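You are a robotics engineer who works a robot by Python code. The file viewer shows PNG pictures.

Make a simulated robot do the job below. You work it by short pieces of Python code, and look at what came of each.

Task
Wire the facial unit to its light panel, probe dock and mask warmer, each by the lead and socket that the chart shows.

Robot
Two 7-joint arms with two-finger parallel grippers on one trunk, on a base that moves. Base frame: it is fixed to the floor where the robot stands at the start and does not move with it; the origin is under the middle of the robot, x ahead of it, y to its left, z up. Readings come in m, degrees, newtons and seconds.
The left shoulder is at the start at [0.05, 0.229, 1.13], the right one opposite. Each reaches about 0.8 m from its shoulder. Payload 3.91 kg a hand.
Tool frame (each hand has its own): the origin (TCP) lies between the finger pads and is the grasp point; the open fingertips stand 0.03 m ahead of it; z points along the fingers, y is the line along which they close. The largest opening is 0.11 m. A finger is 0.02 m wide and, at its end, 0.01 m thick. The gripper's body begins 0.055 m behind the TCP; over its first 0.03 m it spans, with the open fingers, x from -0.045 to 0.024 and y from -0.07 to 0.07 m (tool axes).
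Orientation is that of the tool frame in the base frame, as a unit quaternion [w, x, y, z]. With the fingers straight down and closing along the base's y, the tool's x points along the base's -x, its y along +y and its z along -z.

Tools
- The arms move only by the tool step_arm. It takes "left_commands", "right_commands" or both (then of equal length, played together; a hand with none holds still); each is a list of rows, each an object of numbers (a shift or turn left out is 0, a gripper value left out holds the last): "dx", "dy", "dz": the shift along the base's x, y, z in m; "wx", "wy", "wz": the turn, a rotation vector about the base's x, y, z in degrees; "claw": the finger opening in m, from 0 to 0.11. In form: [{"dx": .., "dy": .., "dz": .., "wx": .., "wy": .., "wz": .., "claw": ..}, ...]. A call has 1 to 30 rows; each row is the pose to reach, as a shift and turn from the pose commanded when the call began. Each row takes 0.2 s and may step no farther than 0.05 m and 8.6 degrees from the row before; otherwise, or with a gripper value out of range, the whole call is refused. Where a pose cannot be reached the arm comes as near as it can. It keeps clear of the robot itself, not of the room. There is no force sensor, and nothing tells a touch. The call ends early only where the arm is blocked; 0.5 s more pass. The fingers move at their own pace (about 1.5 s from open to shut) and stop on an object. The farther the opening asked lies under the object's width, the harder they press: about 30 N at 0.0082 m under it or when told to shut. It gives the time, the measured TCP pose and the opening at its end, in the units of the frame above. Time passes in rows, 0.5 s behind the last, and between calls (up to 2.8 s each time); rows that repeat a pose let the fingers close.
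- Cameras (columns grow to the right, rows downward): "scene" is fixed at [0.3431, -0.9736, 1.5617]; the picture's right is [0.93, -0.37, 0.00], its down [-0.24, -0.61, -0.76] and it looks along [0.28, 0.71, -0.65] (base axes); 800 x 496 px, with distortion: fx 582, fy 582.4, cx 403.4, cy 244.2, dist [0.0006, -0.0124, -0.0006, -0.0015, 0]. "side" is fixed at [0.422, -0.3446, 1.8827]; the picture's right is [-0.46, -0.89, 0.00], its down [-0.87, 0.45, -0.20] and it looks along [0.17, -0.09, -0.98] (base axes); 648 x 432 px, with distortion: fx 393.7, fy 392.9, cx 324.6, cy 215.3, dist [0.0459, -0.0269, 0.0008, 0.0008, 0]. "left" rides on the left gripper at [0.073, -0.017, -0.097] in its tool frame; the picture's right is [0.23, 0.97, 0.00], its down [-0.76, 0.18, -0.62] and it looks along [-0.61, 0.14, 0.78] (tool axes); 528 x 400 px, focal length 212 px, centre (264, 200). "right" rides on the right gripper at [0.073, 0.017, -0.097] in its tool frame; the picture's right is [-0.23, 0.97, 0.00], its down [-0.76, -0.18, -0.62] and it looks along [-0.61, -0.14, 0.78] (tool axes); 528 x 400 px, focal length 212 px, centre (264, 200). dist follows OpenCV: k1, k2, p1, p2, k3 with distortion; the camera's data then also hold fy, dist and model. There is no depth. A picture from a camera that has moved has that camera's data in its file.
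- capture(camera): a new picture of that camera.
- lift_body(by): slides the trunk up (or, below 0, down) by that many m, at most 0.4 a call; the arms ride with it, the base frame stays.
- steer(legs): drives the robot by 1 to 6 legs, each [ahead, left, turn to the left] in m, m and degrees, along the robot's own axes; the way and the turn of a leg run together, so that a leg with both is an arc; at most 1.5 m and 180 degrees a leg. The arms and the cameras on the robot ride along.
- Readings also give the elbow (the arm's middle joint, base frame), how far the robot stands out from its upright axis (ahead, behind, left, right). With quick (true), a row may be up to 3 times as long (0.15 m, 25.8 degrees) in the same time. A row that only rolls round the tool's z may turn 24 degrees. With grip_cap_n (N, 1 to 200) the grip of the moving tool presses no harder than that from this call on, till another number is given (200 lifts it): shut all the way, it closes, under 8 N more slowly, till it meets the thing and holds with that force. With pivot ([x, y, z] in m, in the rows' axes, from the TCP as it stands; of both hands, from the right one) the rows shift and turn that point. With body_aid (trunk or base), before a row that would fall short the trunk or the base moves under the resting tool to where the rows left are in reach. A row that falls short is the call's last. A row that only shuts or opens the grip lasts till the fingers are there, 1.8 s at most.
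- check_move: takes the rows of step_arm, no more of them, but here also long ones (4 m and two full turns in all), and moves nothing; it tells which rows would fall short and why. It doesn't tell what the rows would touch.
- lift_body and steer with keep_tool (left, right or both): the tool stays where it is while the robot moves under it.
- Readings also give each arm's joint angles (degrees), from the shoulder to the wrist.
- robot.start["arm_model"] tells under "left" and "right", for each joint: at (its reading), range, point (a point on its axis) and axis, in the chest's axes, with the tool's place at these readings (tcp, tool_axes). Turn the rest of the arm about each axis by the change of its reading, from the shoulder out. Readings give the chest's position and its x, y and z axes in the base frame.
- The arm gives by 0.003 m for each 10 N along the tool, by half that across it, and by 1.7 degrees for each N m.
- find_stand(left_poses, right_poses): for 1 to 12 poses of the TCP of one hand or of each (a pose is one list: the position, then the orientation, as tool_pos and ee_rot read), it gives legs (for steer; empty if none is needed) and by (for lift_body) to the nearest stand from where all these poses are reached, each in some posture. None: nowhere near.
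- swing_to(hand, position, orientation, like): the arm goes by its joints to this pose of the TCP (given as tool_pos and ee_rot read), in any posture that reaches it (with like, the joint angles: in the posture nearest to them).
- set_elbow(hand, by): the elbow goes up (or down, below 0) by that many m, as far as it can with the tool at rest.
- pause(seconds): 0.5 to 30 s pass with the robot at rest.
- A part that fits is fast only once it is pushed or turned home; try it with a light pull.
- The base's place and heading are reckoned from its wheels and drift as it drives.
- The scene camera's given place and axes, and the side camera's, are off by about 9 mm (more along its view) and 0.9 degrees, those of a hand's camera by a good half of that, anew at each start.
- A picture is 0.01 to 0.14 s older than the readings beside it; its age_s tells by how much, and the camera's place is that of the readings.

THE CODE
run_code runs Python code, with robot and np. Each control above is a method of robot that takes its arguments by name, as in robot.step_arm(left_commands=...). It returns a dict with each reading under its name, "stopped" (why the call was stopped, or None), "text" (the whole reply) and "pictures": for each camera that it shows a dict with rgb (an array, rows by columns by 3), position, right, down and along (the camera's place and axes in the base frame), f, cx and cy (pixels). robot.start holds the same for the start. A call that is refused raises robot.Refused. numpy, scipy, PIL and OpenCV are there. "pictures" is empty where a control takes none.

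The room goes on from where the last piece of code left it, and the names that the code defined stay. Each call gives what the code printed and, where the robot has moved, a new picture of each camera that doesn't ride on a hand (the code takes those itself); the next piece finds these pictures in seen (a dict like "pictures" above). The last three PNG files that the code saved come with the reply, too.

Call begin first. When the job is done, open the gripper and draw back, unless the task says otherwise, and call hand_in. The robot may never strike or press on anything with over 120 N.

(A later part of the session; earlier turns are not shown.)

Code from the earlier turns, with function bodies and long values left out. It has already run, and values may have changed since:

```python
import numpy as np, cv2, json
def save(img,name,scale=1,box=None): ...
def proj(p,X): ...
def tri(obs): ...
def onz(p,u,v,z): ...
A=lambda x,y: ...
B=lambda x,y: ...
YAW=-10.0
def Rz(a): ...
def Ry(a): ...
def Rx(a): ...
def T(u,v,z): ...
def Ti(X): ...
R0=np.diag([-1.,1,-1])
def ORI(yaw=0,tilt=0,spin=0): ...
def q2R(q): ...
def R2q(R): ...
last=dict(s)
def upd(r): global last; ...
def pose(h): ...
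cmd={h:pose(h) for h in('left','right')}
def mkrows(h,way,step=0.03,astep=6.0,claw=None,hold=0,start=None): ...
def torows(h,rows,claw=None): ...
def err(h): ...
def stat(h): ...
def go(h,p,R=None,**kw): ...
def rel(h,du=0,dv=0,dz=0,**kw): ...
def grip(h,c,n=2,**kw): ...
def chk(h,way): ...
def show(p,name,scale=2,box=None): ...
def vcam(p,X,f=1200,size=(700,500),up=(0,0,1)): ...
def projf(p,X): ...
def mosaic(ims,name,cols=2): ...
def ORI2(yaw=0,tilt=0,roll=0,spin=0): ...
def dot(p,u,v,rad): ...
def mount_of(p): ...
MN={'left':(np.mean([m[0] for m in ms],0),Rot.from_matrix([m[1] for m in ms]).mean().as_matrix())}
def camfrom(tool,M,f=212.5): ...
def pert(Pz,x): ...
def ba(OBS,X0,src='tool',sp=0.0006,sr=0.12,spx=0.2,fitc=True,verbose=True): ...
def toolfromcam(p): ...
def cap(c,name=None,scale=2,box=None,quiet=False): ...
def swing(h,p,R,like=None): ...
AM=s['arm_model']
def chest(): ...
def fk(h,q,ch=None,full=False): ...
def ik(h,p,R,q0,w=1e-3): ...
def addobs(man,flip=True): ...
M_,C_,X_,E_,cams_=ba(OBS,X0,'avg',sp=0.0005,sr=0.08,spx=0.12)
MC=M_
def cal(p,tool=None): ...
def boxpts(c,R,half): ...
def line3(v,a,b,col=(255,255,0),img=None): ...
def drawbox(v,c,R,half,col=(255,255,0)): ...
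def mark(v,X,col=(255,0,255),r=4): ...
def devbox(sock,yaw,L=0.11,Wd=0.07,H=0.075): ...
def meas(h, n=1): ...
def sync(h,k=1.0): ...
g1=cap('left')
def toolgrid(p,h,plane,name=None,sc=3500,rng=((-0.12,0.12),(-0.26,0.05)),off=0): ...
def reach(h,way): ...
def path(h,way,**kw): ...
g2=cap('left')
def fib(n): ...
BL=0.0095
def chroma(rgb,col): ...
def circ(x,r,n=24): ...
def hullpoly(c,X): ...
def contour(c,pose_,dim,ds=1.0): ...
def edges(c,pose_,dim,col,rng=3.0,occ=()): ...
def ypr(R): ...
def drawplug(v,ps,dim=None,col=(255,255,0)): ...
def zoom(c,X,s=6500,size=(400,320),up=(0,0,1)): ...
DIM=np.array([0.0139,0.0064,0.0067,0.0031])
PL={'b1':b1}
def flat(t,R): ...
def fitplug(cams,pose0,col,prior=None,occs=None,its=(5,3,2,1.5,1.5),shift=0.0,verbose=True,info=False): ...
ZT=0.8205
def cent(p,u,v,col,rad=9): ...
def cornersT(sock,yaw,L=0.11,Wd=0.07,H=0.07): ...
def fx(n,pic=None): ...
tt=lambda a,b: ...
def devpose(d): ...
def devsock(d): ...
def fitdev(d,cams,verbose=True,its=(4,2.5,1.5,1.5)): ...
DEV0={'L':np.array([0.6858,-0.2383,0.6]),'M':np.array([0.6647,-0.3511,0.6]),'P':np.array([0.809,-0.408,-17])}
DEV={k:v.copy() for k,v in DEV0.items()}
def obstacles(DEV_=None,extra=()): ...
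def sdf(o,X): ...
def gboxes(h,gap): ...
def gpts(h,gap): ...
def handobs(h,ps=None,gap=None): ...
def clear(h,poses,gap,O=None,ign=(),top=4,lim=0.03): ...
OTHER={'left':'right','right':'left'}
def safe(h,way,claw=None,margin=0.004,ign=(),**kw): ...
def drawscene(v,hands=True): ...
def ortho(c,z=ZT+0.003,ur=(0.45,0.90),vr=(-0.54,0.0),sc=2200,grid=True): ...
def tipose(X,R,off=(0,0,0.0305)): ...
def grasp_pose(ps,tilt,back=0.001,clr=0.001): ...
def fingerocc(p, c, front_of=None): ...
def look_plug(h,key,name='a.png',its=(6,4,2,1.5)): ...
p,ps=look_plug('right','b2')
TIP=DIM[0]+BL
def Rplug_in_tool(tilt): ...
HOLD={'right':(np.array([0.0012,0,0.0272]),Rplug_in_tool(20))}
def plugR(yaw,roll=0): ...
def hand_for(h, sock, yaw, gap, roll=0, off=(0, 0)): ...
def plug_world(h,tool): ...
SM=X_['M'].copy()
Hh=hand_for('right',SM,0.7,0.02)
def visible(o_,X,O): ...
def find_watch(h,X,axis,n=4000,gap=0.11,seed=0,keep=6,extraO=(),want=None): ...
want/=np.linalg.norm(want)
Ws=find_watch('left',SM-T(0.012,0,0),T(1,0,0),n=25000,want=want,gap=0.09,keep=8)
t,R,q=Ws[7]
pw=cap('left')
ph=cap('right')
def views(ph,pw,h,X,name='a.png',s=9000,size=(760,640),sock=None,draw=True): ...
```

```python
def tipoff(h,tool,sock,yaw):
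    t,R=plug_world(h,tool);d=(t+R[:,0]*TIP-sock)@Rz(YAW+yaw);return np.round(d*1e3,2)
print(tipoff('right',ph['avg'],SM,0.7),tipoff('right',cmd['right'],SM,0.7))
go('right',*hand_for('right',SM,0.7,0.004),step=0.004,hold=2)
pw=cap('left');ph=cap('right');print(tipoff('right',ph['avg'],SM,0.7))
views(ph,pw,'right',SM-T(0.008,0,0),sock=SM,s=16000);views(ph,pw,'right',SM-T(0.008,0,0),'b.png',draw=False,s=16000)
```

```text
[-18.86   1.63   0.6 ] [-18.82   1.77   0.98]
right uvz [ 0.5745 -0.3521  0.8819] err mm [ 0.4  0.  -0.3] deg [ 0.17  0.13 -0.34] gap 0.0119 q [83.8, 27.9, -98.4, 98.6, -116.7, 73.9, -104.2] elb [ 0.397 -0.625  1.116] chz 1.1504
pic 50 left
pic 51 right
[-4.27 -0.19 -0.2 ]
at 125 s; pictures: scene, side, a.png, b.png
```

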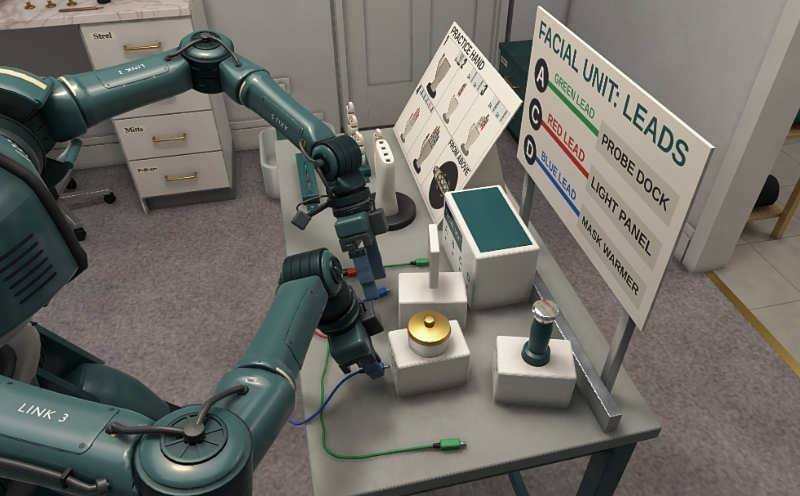

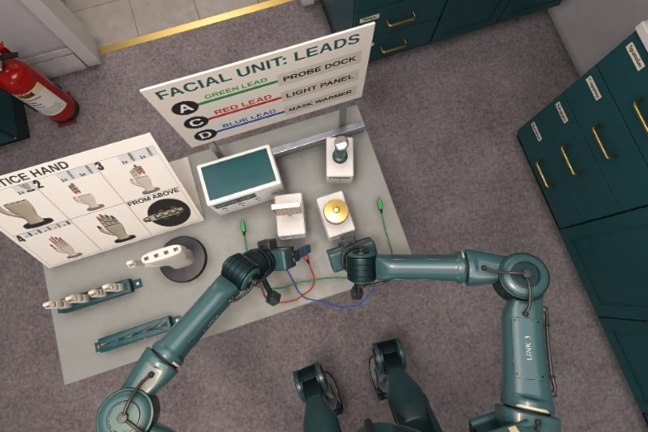

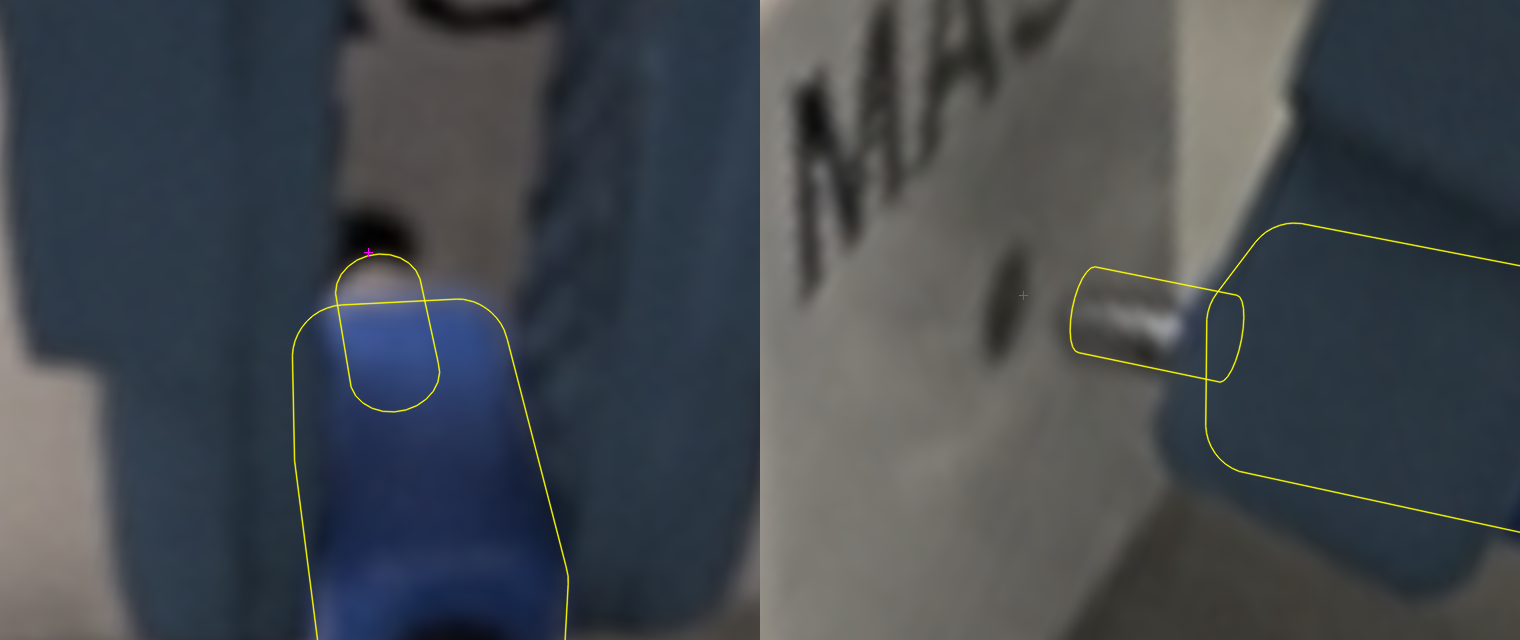

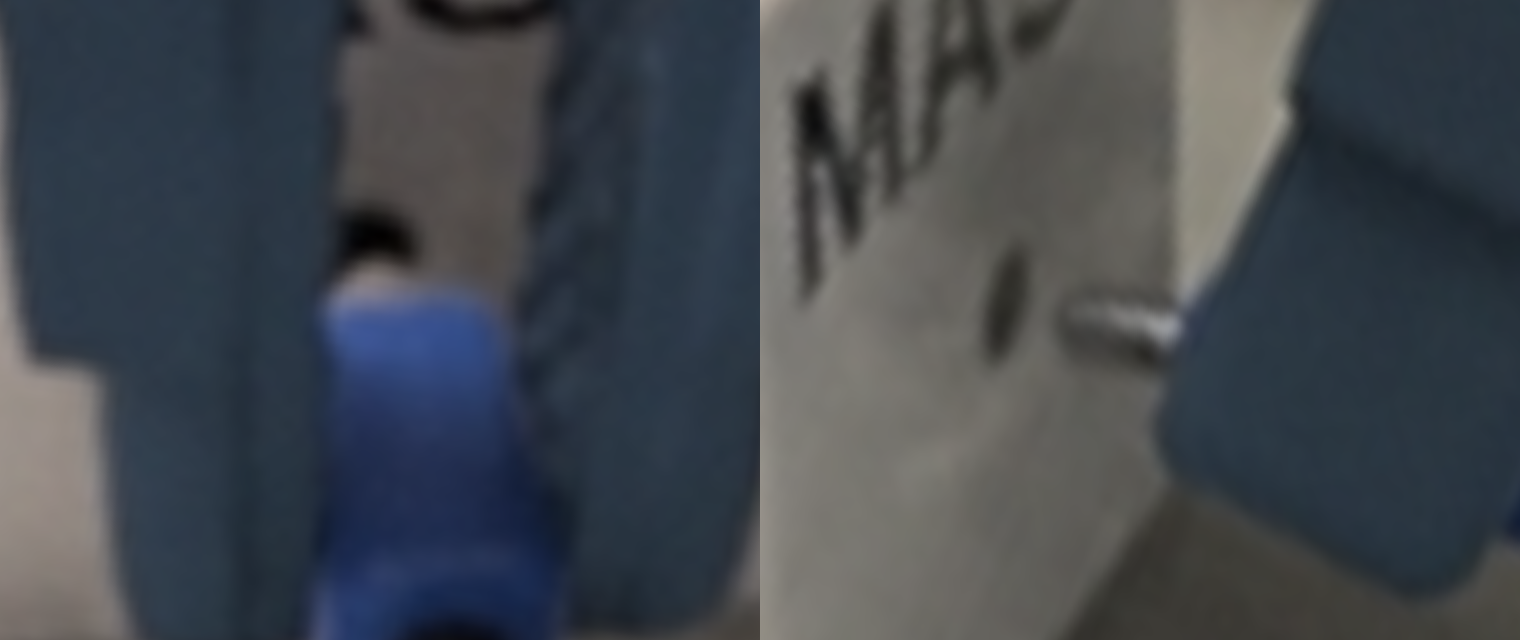

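```python
def track(pa,pb,X,r=10):
    # image shift of the patch round X between two pictures of a resting camera, in px
    u,v=np.round(projf(cal(pa),X)[0]).astype(int);a=pa['rgb'].mean(2).astype(np.float32);b=pb['rgb'].mean(2).astype(np.float32)
    tp=a[v-r:v+r+1,u-r:u+r+1];m=14;v0,u0=max(v-r-m,0),max(u-r-m,0);w=b[v0:v+r+m+1,u0:u+r+m+1]
    cc=cv2.matchTemplate(w,tp,cv2.TM_CCOEFF_NORMED);y,x=np.unravel_index(cc.argmax(),cc.shape)
    Wm=np.array([[1,0,u0+x],[0,1,v0+y]],np.float32)
    try: _,Wm=cv2.findTransformECC(tp,b,Wm,cv2.MOTION_TRANSLATION,(3,50,1e-5),None,1)
    except cv2.error: pass
    return np.array([Wm[0,2]-(u-r),Wm[1,2]-(v-r)]),cc.max()
def along_mm(pa,pb,X,ax,r=10):
    sh,q=track(pa,pb,X,r);c=cal(pa);J=projf(c,X+ax*1e-3)[0]-projf(c,X)[0];n=np.array([-J[1],J[0]])
    return round(float(sh@J/(J@J)),2),round(float(sh@n/(J@J)),2),round(float(q),2)
AX=Rz(YAW+0.7)[:,0];pw0=pw;ims=[]
for g in(0.0,-0.003,-0.006):
    go('right',*hand_for('right',SM,0.7,g),step=0.002,hold=1,quiet=True)
    pw=cap('left',quiet=True)
    print(g,'device',along_mm(pw0,pw,SM+T(0,0.015,0.02),AX,8),'gap',last['right_finger_gap'],err('right')[0])
    ims.append(zoom(cal(pw0)|{'rgb':pw['rgb']},SM-T(0.008,0,0),9000,(560,480))['rgb'])
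mosaic(ims,'a.png',3)
```

```text
0.0 device (0.09, -0.05, 0.97) gap 0.0119 [ 0.112  -1.2107  0.6215]
-0.003 device (0.32, -0.25, 0.92) gap 0.0119 [-2.4068  0.056   0.2215]
-0.006 device (0.47, -0.41, 0.9) gap 0.0119 [-2.7767  0.0769  0.6215]
at 127 s; pictures: scene, side, a.png
```

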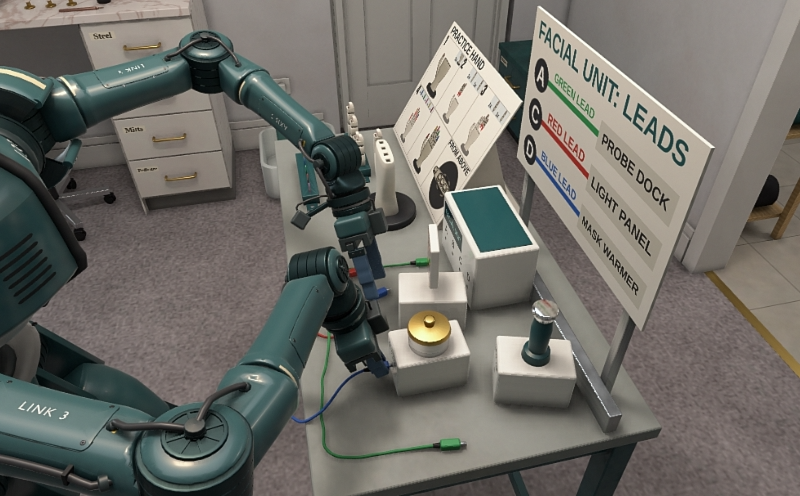

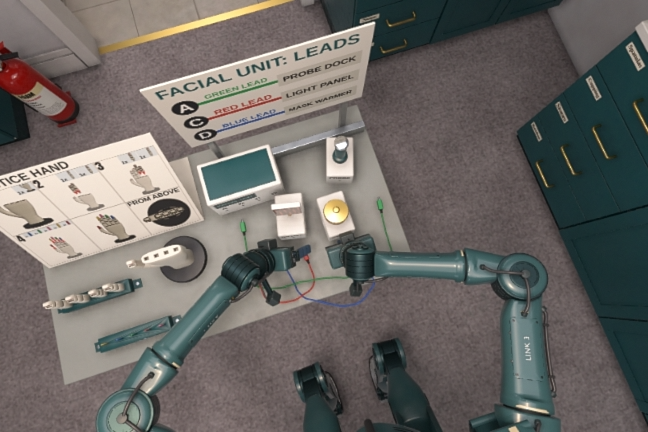

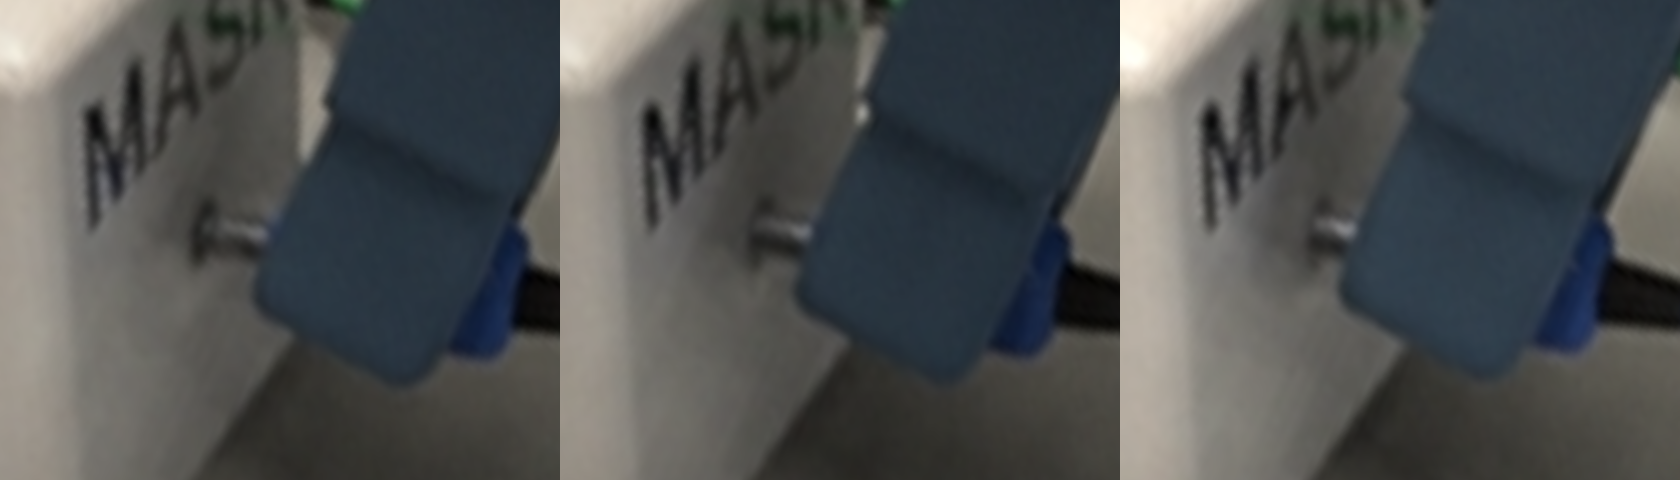

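```python
ims=[];pprev=pw
Xf=cmd['right'][0]+cmd['right'][1]@np.array([0.006,0.016,0.028])
pw1=pw
for g in(-0.008,-0.010,-0.012):
    go('right',*hand_for('right',SM,0.7,g),step=0.002,hold=1,quiet=True)
    pw=cap('left',quiet=True)
    print(g,'device',along_mm(pw0,pw,SM+T(0,0.028,0.025),AX,8),'finger',along_mm(pw1,pw,Xf,AX,8),'gap',last['right_finger_gap'],err('right'))
    ims.append(zoom(cal(pw0)|{'rgb':pw['rgb']},SM-T(0.008,0,0),9000,(560,480))['rgb'])
mosaic(ims,'a.png',3)
```

```text
-0.008 device (0.67, -0.5, 0.95) finger (0.36, -0.3, 0.92) gap 0.0119 (array([-3.7976, -0.8919,  0.5215]), array([ 0.2629,  0.382 , -0.3155]))
-0.01 device (0.74, -0.42, 0.95) finger (0.43, -0.19, 0.85) gap 0.0119 (array([-3.9207, -1.1947,  1.3215]), array([ 0.3147,  0.6138, -0.074 ]))
-0.012 device (0.53, -0.29, 0.94) finger (1.36, -1.62, 0.84) gap 0.0119 (array([-2.7111,  0.1591, -0.4785]), array([ 0.1412,  0.2572, -0.2212]))
at 129 s; pictures: scene, side, a.png
```

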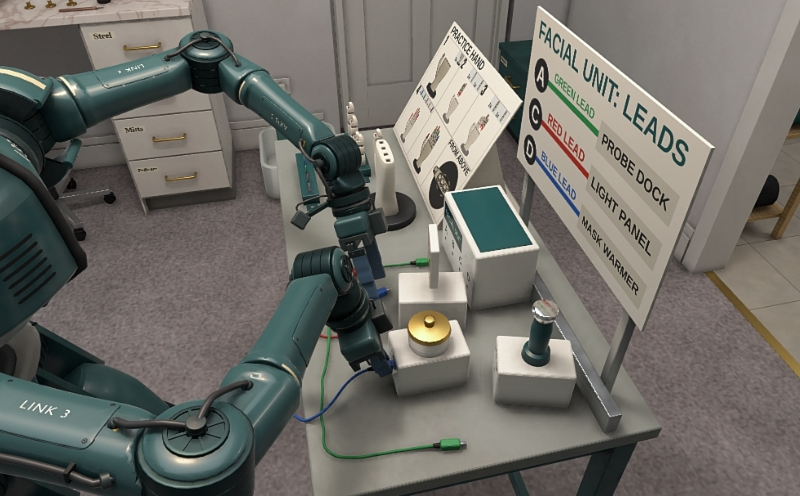

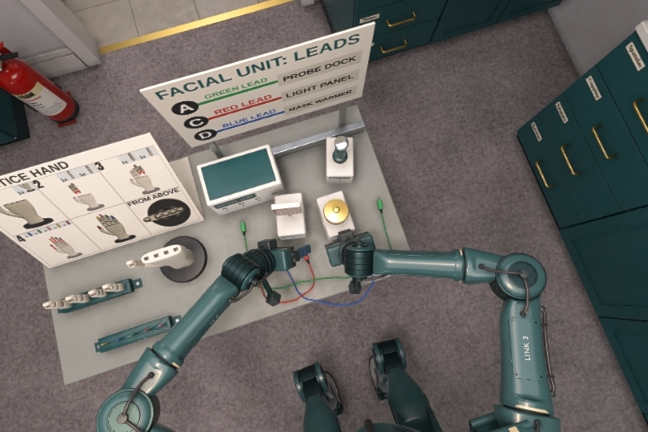

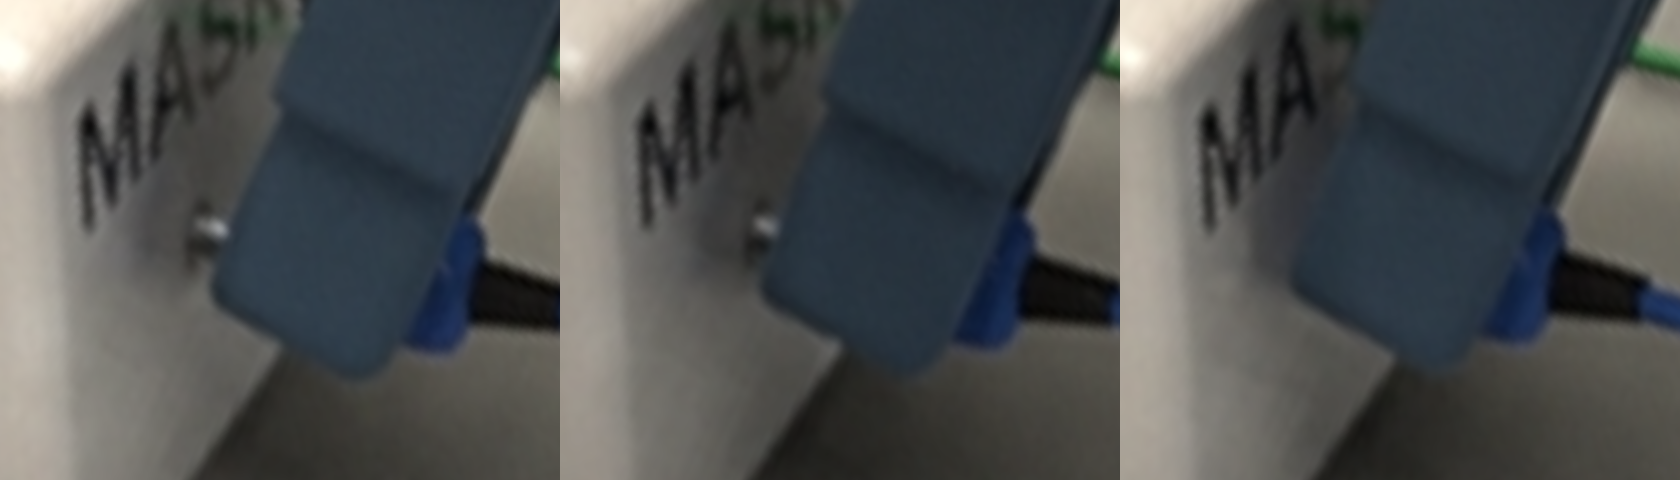

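```python
ims=[];pw1=pw
Xr=SM-AX*0.030
for g in(-0.014,-0.016,-0.0105):
    go('right',*hand_for('right',SM,0.7,g),step=0.002,hold=1,quiet=True)
    pw=cap('left',quiet=True)
    print(g,'device',along_mm(pw0,pw,SM+T(0,0.028,0.025),AX,8),'plug',along_mm(pw1,pw,Xr,AX,7),'gap',last['right_finger_gap'],err('right'))
    ims.append(zoom(cal(pw0)|{'rgb':pw['rgb']},SM-T(0.008,0,0),9000,(560,480))['rgb'])
mosaic(ims,'a.png',3)
```

```text
-0.014 device (0.74, -0.54, 0.94) plug (0.51, -0.0, 0.98) gap 0.0119 (array([-4.3981,  0.0883, -0.3785]), array([ 0.2431,  0.3801, -0.2031]))
-0.016 device (2.3, -0.41, 0.95) plug (2.2, -0.41, 0.99) gap 0.0119 (array([-3.5363, -0.0408,  0.7215]), array([ 0.0184,  0.3591, -0.2427]))
-0.0105 device (1.63, -0.48, 0.95) plug (1.57, -0.59, 0.98) gap 0.0119 (array([ 1.6852, -0.1242,  0.4215]), array([ 0.1654, -0.2139, -0.1115]))
at 131 s; pictures: scene, side, a.png
```

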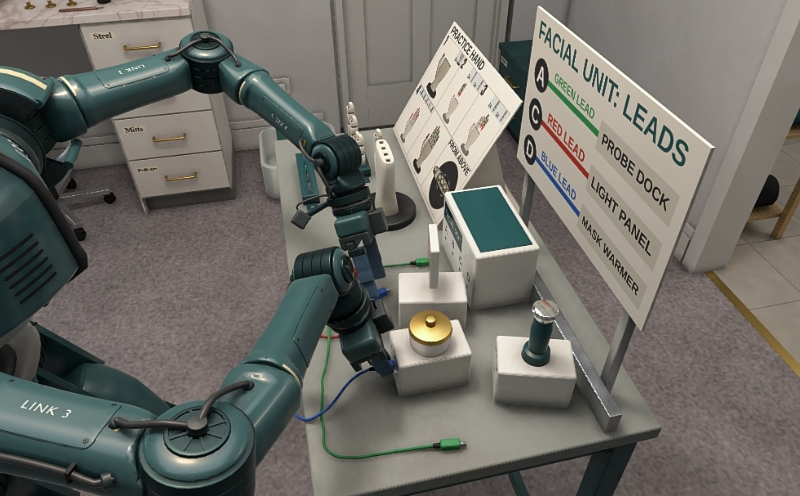

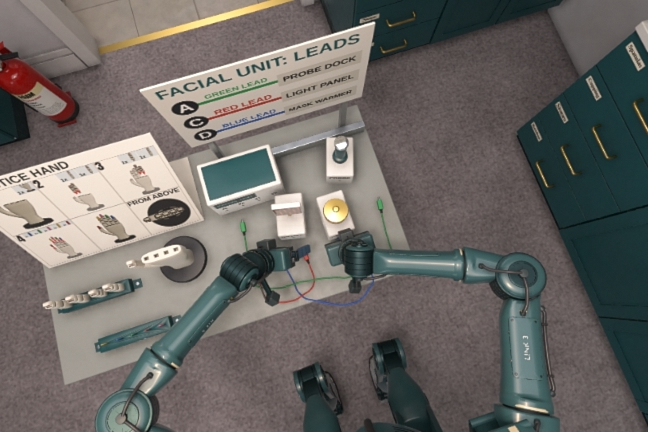

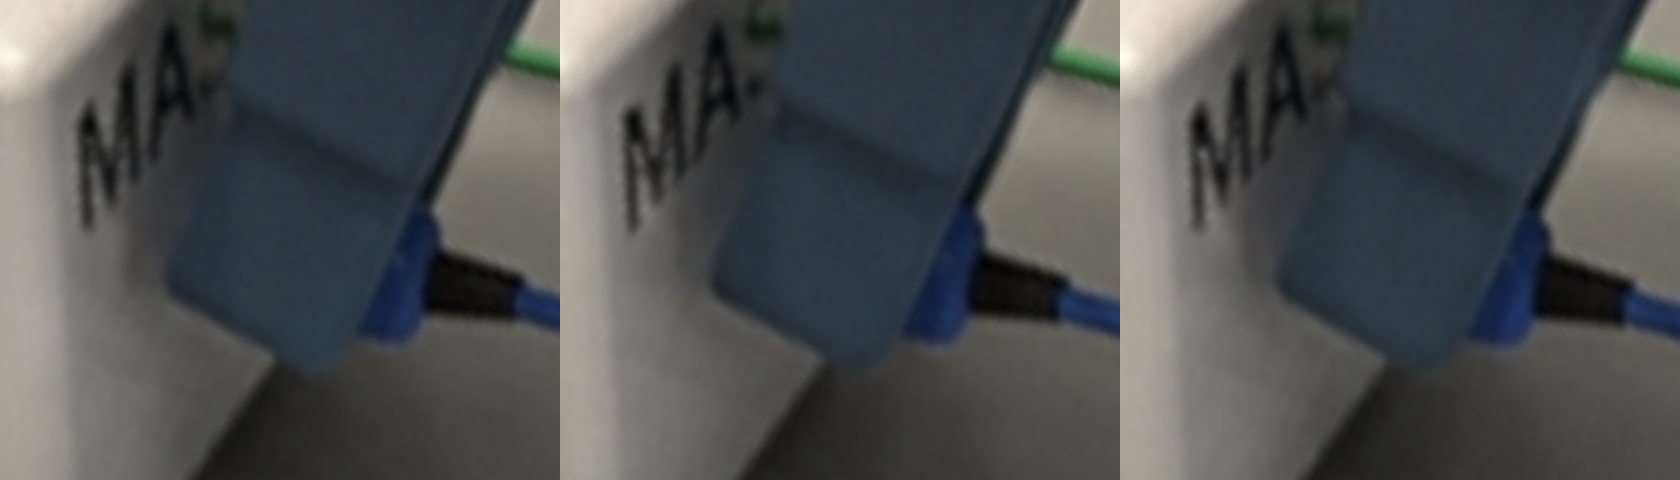

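```python
go('right',*hand_for('right',SM,0.7,-0.0125),step=0.002,quiet=True)
grip('right',0.03)
R=cmd['right'][1];go('right',cmd['right'][0]-R[:,2]*0.045,step=0.01)
pw=cap('left');ph=cap('right')
views(ph,pw,'right',SM-T(0.012,0,0),draw=False,s=10000)
```

```text
right gap 0.0299
right uvz [ 0.5749 -0.3527  0.9231] err mm [-0.3 -0.6 -1.4] deg [ 0.06  0.12 -0.36] gap 0.0299 q [87.8, 28.4, -95.8, 100.1, -112.5, 77.8, -105.3] elb [ 0.399 -0.63   1.138] chz 1.1509
pic 61 left
pic 62 right
at 134 s; pictures: scene, side, a.png
```

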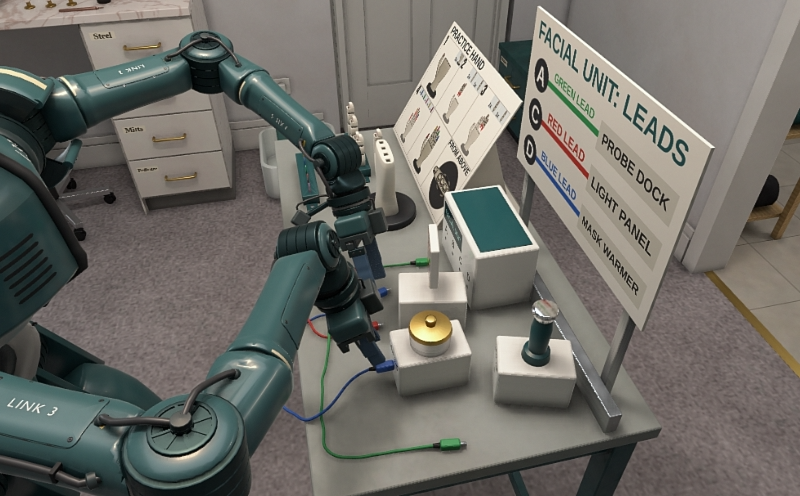

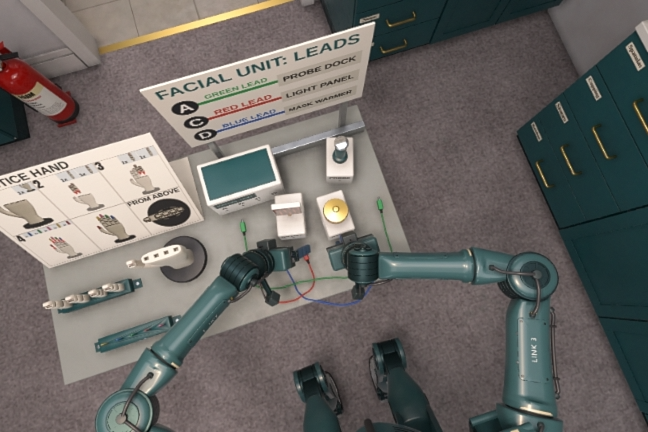

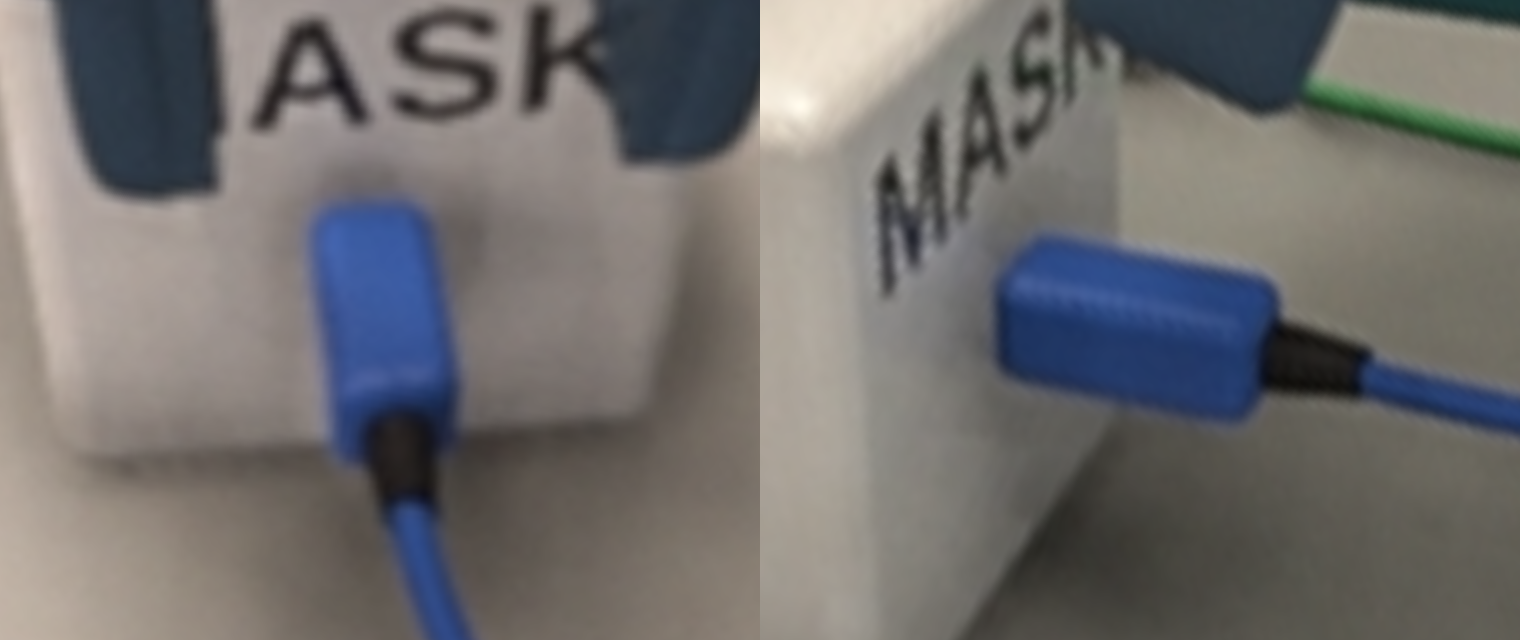

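```python
ps=fitplug([cal(ph),cal(pw)],(SM-AX*0.0123,Rz(YAW+0.7)),'blue',shift=0.8,its=(5,3,2,1.5));print('b2',Ti(ps[0]),ypr(ps[1]))
DEV['M']=fitdev(DEV['M'],[fx('side')]);print('face gap mm',((devsock(DEV['M'])-ps[0])@AX-DIM[0])*1e3)
PL['b2']=ps
UY=0.6;SU={k:X_['A']+Rz(YAW+UY)@np.array([0,-0.045*i,0]) for i,k in enumerate('ABCD')}
def ins_clear(h,sock,yaw,roll,tilt,D):
    old=HOLD.get(h);HOLD[h]=(np.array([0.0005,0,0.0285]),Rplug_in_tool(tilt))
    Ps=[hand_for(h,sock,yaw,g,roll) for g in(0.015,0.005,-0.0095)]
    Ps2=[(Ps[-1][0]-Ps[-1][1][:,2]*d,Ps[-1][1]) for d in(0,0.02,0.04)]
    O=obstacles(D);r=sorted(clear(h,Ps,0.012,O,ign=('unit',))+clear(h,Ps2,0.02,O,ign=('unit',)),key=lambda a:a[2])[:2],clear(h,Ps,0.012,[o for o in O if o[0]=='unit'])
    if old is not None:HOLD[h]=old
    return r
def boxgap(d1,d2):
    c,R=devpose(d1);Pl=np.array([[x,y,0] for x in np.linspace(-.055,.055,23) for y in np.linspace(-.035,.035,15)]);c2,R2=devpose(d2)
    return sdf(('','b',c2,R2,np.array([.055,.035,1])),c+Pl@R.T).min()
for L in [(0.675,-0.258,-18),(0.675,-0.265,-10),(0.68,-0.272,0),(0.67,-0.268,-8),(0.668,-0.258,-15),(0.68,-0.277,-8)]:
    D=dict(DEV);D['L']=np.array(L);print(L,'moved',round(np.linalg.norm(D['L'][:2]-DEV0['L'][:2])*1e3),'gap to M',round(min(boxgap(D['L'],D['M']),boxgap(D['M'],D['L']))*1e3,1))
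    for k,rl in(('D',35),('D',45),('D',52),('C',20)): print('   ',k,rl,ins_clear('left',SU[k],UY,rl,25,D))
```

```text
fit blue n [75, 90] med px 0.095 sd [0.59 0.74 0.78 2.07 1.11 0.78] shift [[0.1, -0.3], [-0.3, 0.3]]
b2 [ 0.5981 -0.352   0.8547] [ 0.3  0.5 -2. ]
dev [ 0.6667 -0.351   0.6591] n [93] med 0.14
face gap mm -0.2999935572969674
(0.675, -0.258, -18) moved 22 gap to M 7.1
    D 35 ([('Lpanel', 'body', -3.9), ('Lpanel', 'body', 3.4)], [('unit', 'tip', 2.0)])
    D 45 ([('Lbox', 'tip', 5.4), ('Lpanel', 'body', 10.4)], [('unit', 'tip', 2.1)])
    D 52 ([('hand', 'wrist2', 3.4), ('Lbox', 'tip', 6.4)], [('unit', 'tip', 2.1)])
    C 20 ([('Lpanel', 'body', 18.1), ('Lpanel', 'body', 22.6)], [('unit', 'tip', 2.5)])
(0.675, -0.265, -10) moved 28 gap to M 6.5
    D 35 ([('Lpanel', 'body', 1.6), ('Lbox', 'tip', 5.8)], [('unit', 'tip', 2.0)])
    D 45 ([('Lbox', 'tip', 6.8), ('Lbox', 'tip', 13.5)], [('unit', 'tip', 2.1)])
    D 52 ([('hand', 'wrist2', 3.4), ('Lbox', 'tip', 7.8)], [('unit', 'tip', 2.1)])
    C 20 ([('table', 'tip', 22.8), ('table', 'tip', 24.2)], [('unit', 'tip', 2.5)])
(0.68, -0.272, 0) moved 33 gap to M 8.3
    D 35 ([('Lbox', 'tip', 5.0), ('Lpanel', 'body', 8.9)], [('unit', 'tip', 2.0)])
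    D 45 ([('Lbox', 'tip', 6.1), ('Lbox', 'tip', 11.9)], [('unit', 'tip', 2.1)])
    D 52 ([('hand', 'wrist2', 3.4), ('Lbox', 'tip', 7.1)], [('unit', 'tip', 2.1)])
    C 20 ([('table', 'tip', 22.8), ('table', 'tip', 24.2)], [('unit', 'tip', 2.5)])
(0.67, -0.268, -8) moved 33 gap to M 5.0
    D 35 ([('Lpanel', 'body', 5.0), ('Lbox', 'tip', 8.0)], [('unit', 'tip', 2.0)])
    D 45 ([('Lbox', 'tip', 9.0), ('table', 'tip', 16.7)], [('unit', 'tip', 2.1)])
    D 52 ([('hand', 'wrist2', 3.4), ('Lbox', 'tip', 10.0)], [('unit', 'tip', 2.1)])
    C 20 ([('table', 'tip', 22.8), ('table', 'tip', 24.2)], [('unit', 'tip', 2.5)])
(0.668, -0.258, -15) moved 26 gap to M 9.4
    D 35 ([('Lpanel', 'body', -4.1), ('Lbox', 'tip', 4.3)], [('unit', 'tip', 2.0)])
    D 45 ([('Lbox', 'tip', 5.3), ('Lpanel', 'body', 9.8)], [('unit', 'tip', 2.1)])
    D 52 ([('hand', 'wrist2', 3.4), ('Lbox', 'tip', 6.2)], [('unit', 'tip', 2.1)])
    C 20 ([('Lpanel', 'body', 17.7), ('table', 'tip', 22.8)], [('unit', 'tip', 2.5)])
(0.68, -0.277, -8) moved 38 gap to M -2.8
    D 35 ([('Lpanel', 'body', 14.0), ('Lbox', 'tip', 15.5)], [('unit', 'tip', 2.0)])
    D 45 ([('Lbox', 'tip', 16.5), ('table', 'tip', 16.7)], [('unit', 'tip', 2.1)])
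    D 52 ([('hand', 'wrist2', 3.4), ('table', 'tip', 15.6)], [('unit', 'tip', 2.1)])
    C 20 ([('table', 'tip', 22.8), ('table', 'tip', 24.2)], [('unit', 'tip', 2.5)])
at 134 s; pictures: none, as the robot has not moved
```

```python
def devgrip(d,depth,zt,tilt):
    c,R=devpose(d);X=c+R@np.array([-0.055+depth,0,0]);X[2]=zt;return tipose(X,ORI2(d[2],tilt))
O=obstacles()
for tilt in(10,20,30,40):
    for depth in(0.018,0.028,0.04):
        for zt in(0.85,0.862,0.872):
            c=clear('right',[devgrip(DEV['P'],depth,zt,tilt)],0.088,O,ign=('Pbox',),top=1,lim=1)
            if c[0][2]>3: print(tilt,depth,zt,c,clear('right',[devgrip(DEV['P'],depth,zt,tilt)],0.088,[o for o in O if o[0]=='Pbox']))
D=dict(DEV);D['P']=np.array([0.821,-0.44,0.6]);D['M']=np.array([0.667,-0.373,0.6]);D['L']=np.array([0.68,-0.275,-8])
for rl in(-20,-30,-40): print(rl,ins_clear('right',devsock(D['P']),0.6,rl,20,D))
O2=[o for o in obstacles(D) if o[0]!='Pbox']
HOLD['right']=(np.array([0.0005,0,0.0285]),Rplug_in_tool(20))
for rl in(-20,-30,-40): print(rl,clear('right',[hand_for('right',devsock(D['P']),0.6,g,rl) for g in(0.02,0,-0.01)],0.02,O2))
```

```text
20 0.018 0.872 [('Mknob', 'cam', 4.9)] [('Pbox', 'tip', 9.0)]
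-20 ([('Pbox', 'tip', 2.9), ('Pbox', 'tip', 2.9)], [])
-30 ([('Pbox', 'tip', 2.9), ('Pbox', 'tip', 2.9)], [])
-40 ([('Pbox', 'tip', 2.9), ('Pbox', 'tip', 2.9)], [])
-20 [('Mpot', 'body', 6.2), ('Mbox', 'tip', 12.5), ('table', 'tip', 23.5), ('Mknob', 'body', 28.9)]
-30 [('Mbox', 'tip', 13.2), ('table', 'tip', 20.7), ('Mpot', 'body', 21.6)]
-40 [('Mbox', 'tip', 14.5), ('table', 'tip', 18.3)]
at 134 s; pictures: none, as the robot has not moved
```

```python
c,Rp=devpose(DEV['P']);Xc=c+Rp@np.array([-0.042,0.035,0]);Xc[2]=0.842;print(Ti(Xc))
dirp=T(-0.12,-1,0);dirp/=np.linalg.norm(dirp)
Dend=dict(DEV);Dend['P']=np.array([0.806,-0.44,0])
O1=obstacles();O2=obstacles(Dend);res=[]
for yaw in range(-60,41,10):
  for tilt in(-10,0,10,20):
    for roll in(0,8,16):
        R=ORI2(yaw,tilt,roll)
        P1=[tipose(Xc-dirp*0.022+[0,0,dz],R) for dz in(0,0.05,0.1)]+[tipose(Xc-dirp*0.012,R)];P2=[tipose(Xc+dirp*0.033,R)]
        cl=sorted(clear('right',P1,0.0,O1,ign=('Pbox','table'),lim=1,top=1)+clear('right',P2,0.0,O2,ign=('Pbox','table'),lim=1,top=1),key=lambda a:a[2])
        res.append((cl[0][2],yaw,tilt,roll,cl[0],clear('right',P1[:1],0,[o for o in O1 if o[0]=='Pbox'])))
for r in sorted(res,key=lambda a:-a[0])[:14]: print(r)
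```

```text
[ 0.78  -0.363  0.842]
(3.3, 40, -10, 16, ('Pprobe', 'body', 3.3), [('Pbox', 'tip', 7.8)])
(1.2, -30, 0, 16, ('chart', 'wrist2', 1.2), [('Pbox', 'tip', 9.5)])
(-0.3, 30, 0, 16, ('Mknob', 'cam', -0.3), [('Pbox', 'finger', 6.3)])
(-1.2, -40, 10, 16, ('unit', 'body', -1.2), [('Pbox', 'tip', 8.8)])
(-1.9, -60, 10, 0, ('unit', 'cam', -1.9), [('Pbox', 'finger', 4.1)])
(-1.9, -20, 0, 8, ('Lpanel', 'cam', -1.9), [('Pbox', 'finger', 8.6)])
(-1.9, -20, 0, 16, ('Lpanel', 'cam', -1.9), [('Pbox', 'tip', 11.0)])
(-2.6, 20, -10, 16, ('unit', 'body', -2.6), [('Pbox', 'tip', 7.8)])
(-2.8, -50, 10, 8, ('unit', 'cam', -2.8), [('Pbox', 'finger', 6.8)])
(-3.5, 30, -10, 16, ('unit', 'body', -3.5), [('Pbox', 'tip', 7.6)])
(-4.1, 20, 0, 16, ('Mknob', 'cam', -4.1), [('Pbox', 'finger', 6.9)])
(-4.1, 40, 0, 16, ('Mknob', 'cam', -4.1), [('Pbox', 'finger', 6.1)])
(-4.3, -30, 0, 8, ('Pprobe', 'wrist', -4.3), [('Pbox', 'finger', 6.6)])
(-4.9, 10, 0, 16, ('Lpanel', 'cam', -4.9), [('Pbox', 'tip', 7.9)])
at 134 s; pictures: none, as the robot has not moved
```

```python
def cambox(h): 
    m=MN[h];return m[0]-m[1][:,2]*0.0175,m[1],np.array([0.018,0.016,0.016])
ims=[]
for h in('left','right'):
    for n in('scene','side'):
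        t,R=pose(h);c,Rm,hf=cambox(h);v=zoom(fx(n),t+R@c,4000,(400,400),up=(0,0,1) if n=='scene' else T(1,0,0));v['rgb']=(255*(v['rgb']/255.)**0.6).astype(np.uint8)
        drawbox(v,t+R@c,R@Rm,hf,(0,255,255));ims.append(v['rgb'])
for g in(g1,g2):
    t,R=g['tools']['right'];c,Rm,hf=cambox('right');v=zoom(cal(g),t+R@c,4000,(400,400));v['rgb']=(255*(v['rgb']/255.)**0.6).astype(np.uint8);drawbox(v,t+R@c,R@Rm,hf,(0,255,255));ims.append(v['rgb'])
mosaic(ims,'a.png',3)
```

```text
at 134 s; pictures: a.png
```

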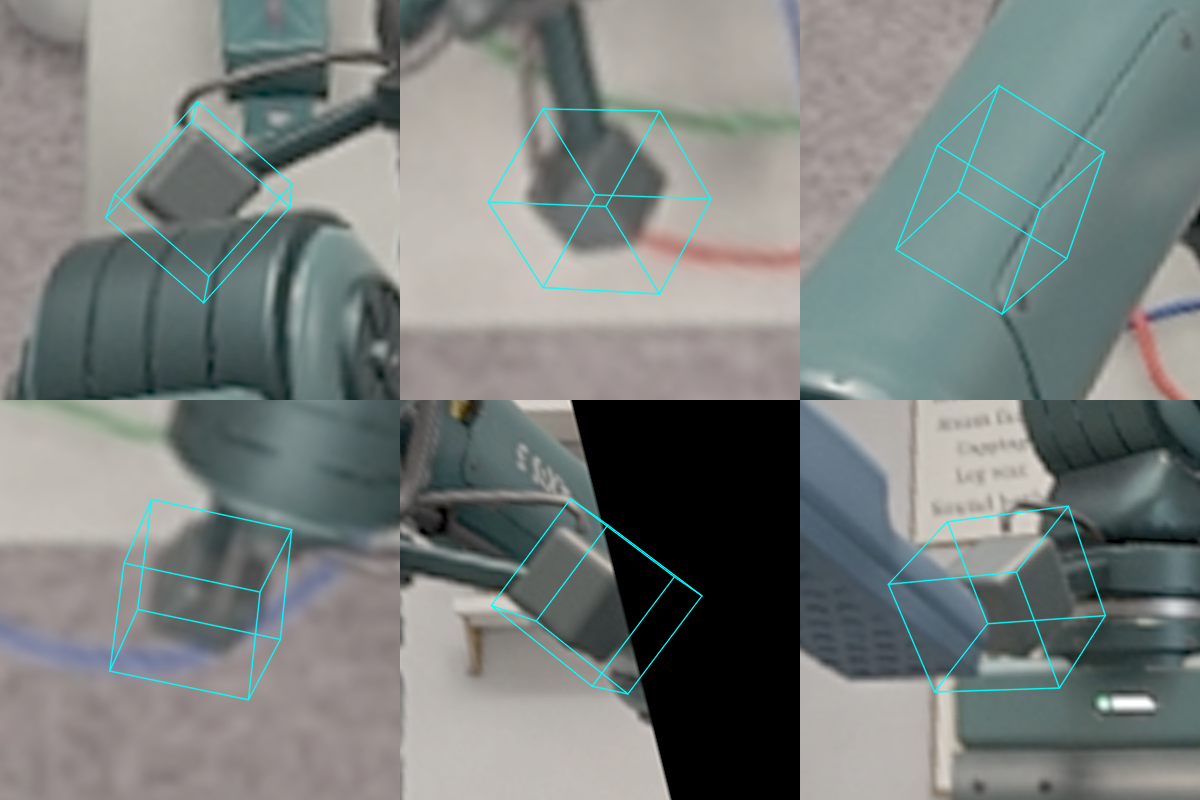

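```python
def gboxes(h,gap):
    g=gap/2;sy=1 if h=='right' else -1;Bx=[]
    for sg in(-1,1):
        Bx+=[('tip',-.0102,.0102,sg*g,sg*(g+.0105),0.005,0.0305),('finger',-.013,.013,sg*g,sg*(g+.016),-0.042,0.006),('carr',-.017,.017,sg*g,sg*(g+.018),-0.07,-0.04)]
    Bx+=[('body',-.025,.025,-.058,.058,-.105,-.054),('bbox',-.046,-.024,-.022,.022,-.105,-.056),('wrist',-.036,.036,-.036,.036,-.165,-.105),('wrist2',-.045,.045,-.045,.045,-.228,-.16),('camarm',.03,.075,0,sy*.022,-.135,-.112)]
    out=[(n,np.array([(a+b)/2,(c+d)/2,(e+f)/2]),np.abs([b-a,d-c,f-e])/2,np.eye(3)) for n,a,b,c,d,e,f in Bx]
    m=MN[h];return out+[('cam',m[0]-m[1][:,2]*0.0185,np.full(3,0.013),m[1])]
_gp={}
def gpts(h,gap):
    key=(h,round(gap,4))
    if key not in _gp:
        Pn=[];N=[]
        for n,c,hf,Rb in gboxes(h,gap):
            ax=[np.linspace(-a,a,max(2,int(np.ceil(2*a/0.005))+1)) for a in hf];G=np.stack(np.meshgrid(*ax,indexing='ij'),-1).reshape(-1,3)
            G=G[np.any(np.abs(np.abs(G)-hf)<1e-9,axis=1)];Pn.append(G@Rb.T+c);N+=[n]*len(G)
        _gp[key]=(np.vstack(Pn),np.array(N))
    return _gp[key]
def handobs(h,ps=None,gap=None):
    t,R=cmd[h] if ps is None else ps;gap=last[h+'_finger_gap'] if gap is None else gap
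    return [(h+'_'+n,'b',t+R@c,R@Rb,hf) for n,c,hf,Rb in gboxes(h,gap)]
Pend=np.array([0.816,-0.438,0.6]);res=[]
for tilt in(12,16,20,24,28):
    for depth in(0.012,0.016,0.020,0.024):
        for zt in(0.86,0.866,0.872):
            cl=[]
            for f in(0,.33,.66,1):
                D=dict(DEV);D['P']=DEV['P']+(Pend-DEV['P'])*f
                cl+=clear('right',[devgrip(D['P'],depth,zt,tilt)],0.085 if f in(0,1) else 0.07,obstacles(D),ign=('Pbox',),top=2,lim=1)
            cl.sort(key=lambda a:a[2]);res.append((cl[0][2],tilt,depth,zt,cl[:3]))
for r in sorted(res,key=lambda a:-a[0])[:14]: print(r)
```

```text
(8.4, 20, 0.012, 0.872, [('Mknob', 'cam', 8.4), ('Mknob', 'cam', 8.5), ('Pprobe', 'bbox', 11.5)])
(6.9, 20, 0.016, 0.872, [('Mknob', 'cam', 6.9), ('Pprobe', 'bbox', 7.5), ('Pprobe', 'bbox', 7.5)])
(5.9, 24, 0.012, 0.872, [('Mknob', 'cam', 5.9), ('Mknob', 'cam', 8.8), ('Mpot', 'cam', 12.3)])
(4.8, 16, 0.012, 0.866, [('Pprobe', 'bbox', 4.8), ('Pprobe', 'bbox', 4.8), ('Pprobe', 'bbox', 4.8)])
(4.8, 16, 0.012, 0.872, [('Pprobe', 'bbox', 4.8), ('Pprobe', 'bbox', 4.8), ('Pprobe', 'bbox', 4.8)])
(3.8, 24, 0.012, 0.866, [('Mknob', 'cam', 3.8), ('Mknob', 'cam', 5.9), ('Mpot', 'cam', 6.3)])
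(3.5, 20, 0.02, 0.872, [('Pprobe', 'bbox', 3.5), ('Pprobe', 'bbox', 3.5), ('Pprobe', 'bbox', 3.5)])
(3.2, 16, 0.012, 0.86, [('Mknob', 'cam', 3.2), ('Mknob', 'cam', 4.4), ('Pprobe', 'bbox', 4.8)])
(2.8, 28, 0.012, 0.872, [('Mpot', 'cam', 2.8), ('Mpot', 'cam', 3.8), ('Mpot', 'cam', 7.0)])
(2.8, 28, 0.016, 0.872, [('Mpot', 'cam', 2.8), ('Mpot', 'cam', 3.3), ('Mknob', 'cam', 4.8)])
(2.6, 24, 0.016, 0.872, [('Mknob', 'cam', 2.6), ('Mknob', 'cam', 5.0), ('Mpot', 'cam', 12.3)])
(2.5, 20, 0.012, 0.866, [('Mknob', 'cam', 2.5), ('Mknob', 'cam', 5.0), ('Pprobe', 'bbox', 11.5)])
(1.8, 28, 0.02, 0.872, [('Mknob', 'cam', 1.8), ('Mknob', 'cam', 2.7), ('Mpot', 'cam', 2.8)])
(1.4, 20, 0.016, 0.866, [('Mknob', 'cam', 1.4), ('Mknob', 'cam', 2.3), ('Pprobe', 'bbox', 7.5)])
at 134 s; pictures: none, as the robot has not moved
```

```python
safe('left',[(cmd['left'][0]+T(-0.03,0.02,0.07),cmd['left'][1]),(T(0.53,-0.06,1.03),ORI2(0,20))],quiet=True)
Gp=devgrip(DEV['P'],0.015,0.873,20);up=-Gp[1][:,2]
safe('right',[(T(0.57,-0.36,0.99),ORI2(0,20)),(Gp[0]+up*0.085,Gp[1])],claw=0.09,quiet=True)
safe('right',[(Gp[0]+up*0.03,Gp[1])],step=0.015);sync('right')
safe('right',[Gp],step=0.008)
p=cap('right');v=zoom(cal(p),devsock(DEV['P'])+[0,0,0.02],5000,(800,600))
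for o in obstacles():
    if o[0]=='Pbox': drawbox(v,*o[2:])
save(v['rgb'],'a.png')
```

```text
clear [('Lbox', 'tip', 26.8)]
clear [('Mknob', 'tip', 1.0), ('Mknob', 'tip', 12.3), ('Mpot', 'tip', 14.5), ('Mpot', 'tip', 14.9)]
Traceback (most recent call last):
  File "code54", line 4, in <module>
    safe('right',[(T(0.57,-0.36,0.99),ORI2(0,20)),(Gp[0]+up*0.085,Gp[1])],claw=0.09,quiet=True)
    ~~~~^^^^^^^^^^^^^^^^^^^^^^^^^^^^^^^^^^^^^^^^^^^^^^^^^^^^^^^^^^^^^^^^^^^^^^^^^^^^^^^^^^^^^^^
  File "code29", line 82, in safe
    if cl and cl[0][2]<margin*1e3: raise RuntimeError('too close')
                                   ^^^^^^^^^^^^^^^^^^^^^^^^^^^^^^^
RuntimeError: too close
at 136 s; pictures: scene, side
```

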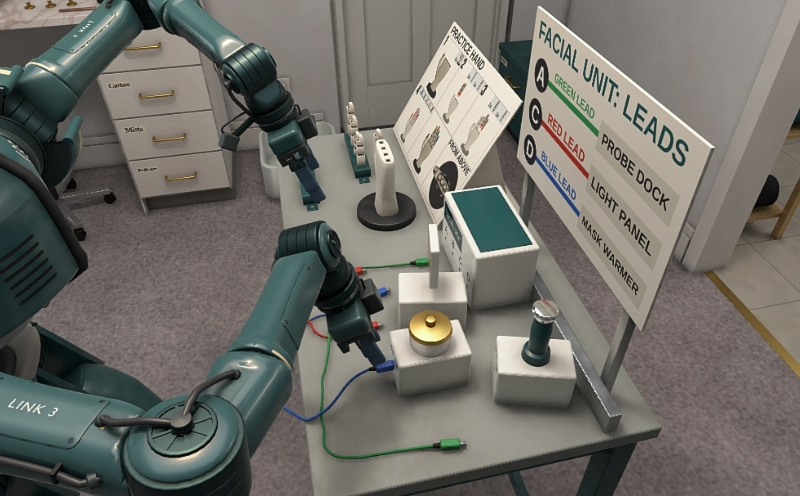

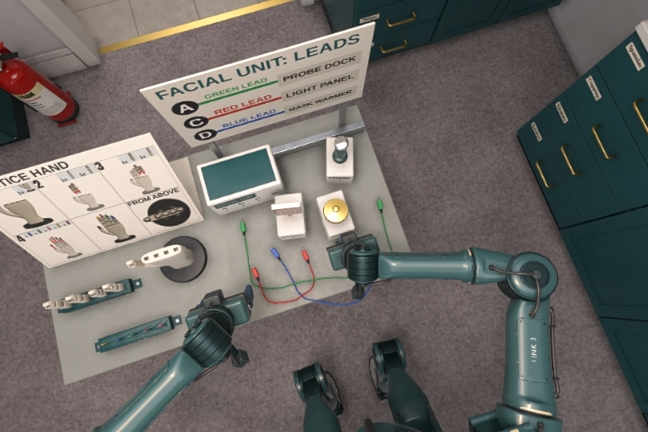

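```python
safe('right',[(T(0.57,-0.38,1.02),ORI2(0,20)),(Gp[0]+up*0.125,Gp[1])],claw=0.09,quiet=True)
safe('right',[(Gp[0]+up*0.03,Gp[1])],step=0.015);sync('right')
safe('right',[Gp],step=0.008)
p=cap('right');v=zoom(cal(p),devsock(DEV['P'])+[0,0,0.02],5000,(800,600))
for o in obstacles():
    if o[0]=='Pbox': drawbox(v,*o[2:])
save(v['rgb'],'a.png')
```

```text
clear [('Mbox', 'tip', 23.0), ('Mbox', 'tip', 24.3)]
clear [('Pbox', 'tip', 12.7), ('Pprobe', 'bbox', 18.7)]
right uvz [ 0.7523 -0.3907  0.9283] err mm [ 0.4  0.3 -1.6] deg [ 0.17 -0.15  0.02] gap 0.0894 q [86.8, 6.8, -92.6, 39.5, -105.6, 73.0, -127.2] elb [ 0.429 -0.519  1.128] chz 1.147
sync right [-0.6  0.3 -1.5] [ 0.14 -0.1  -0.1 ]
clear [('Mknob', 'cam', 8.1), ('Pprobe', 'bbox', 8.5), ('Pbox', 'tip', 9.6), ('Mpot', 'cam', 22.3)]
right uvz [ 0.7618 -0.395   0.9026] err mm [ 0.1 -1.   0.9] deg [-0.5  0.  -0.1] gap 0.0894 q [84.1, 2.5, -92.8, 29.9, -105.4, 69.7, -132.0] elb [ 0.425 -0.492  1.118] chz 1.147
pic 64 right
at 142 s; pictures: scene, side, a.png
```

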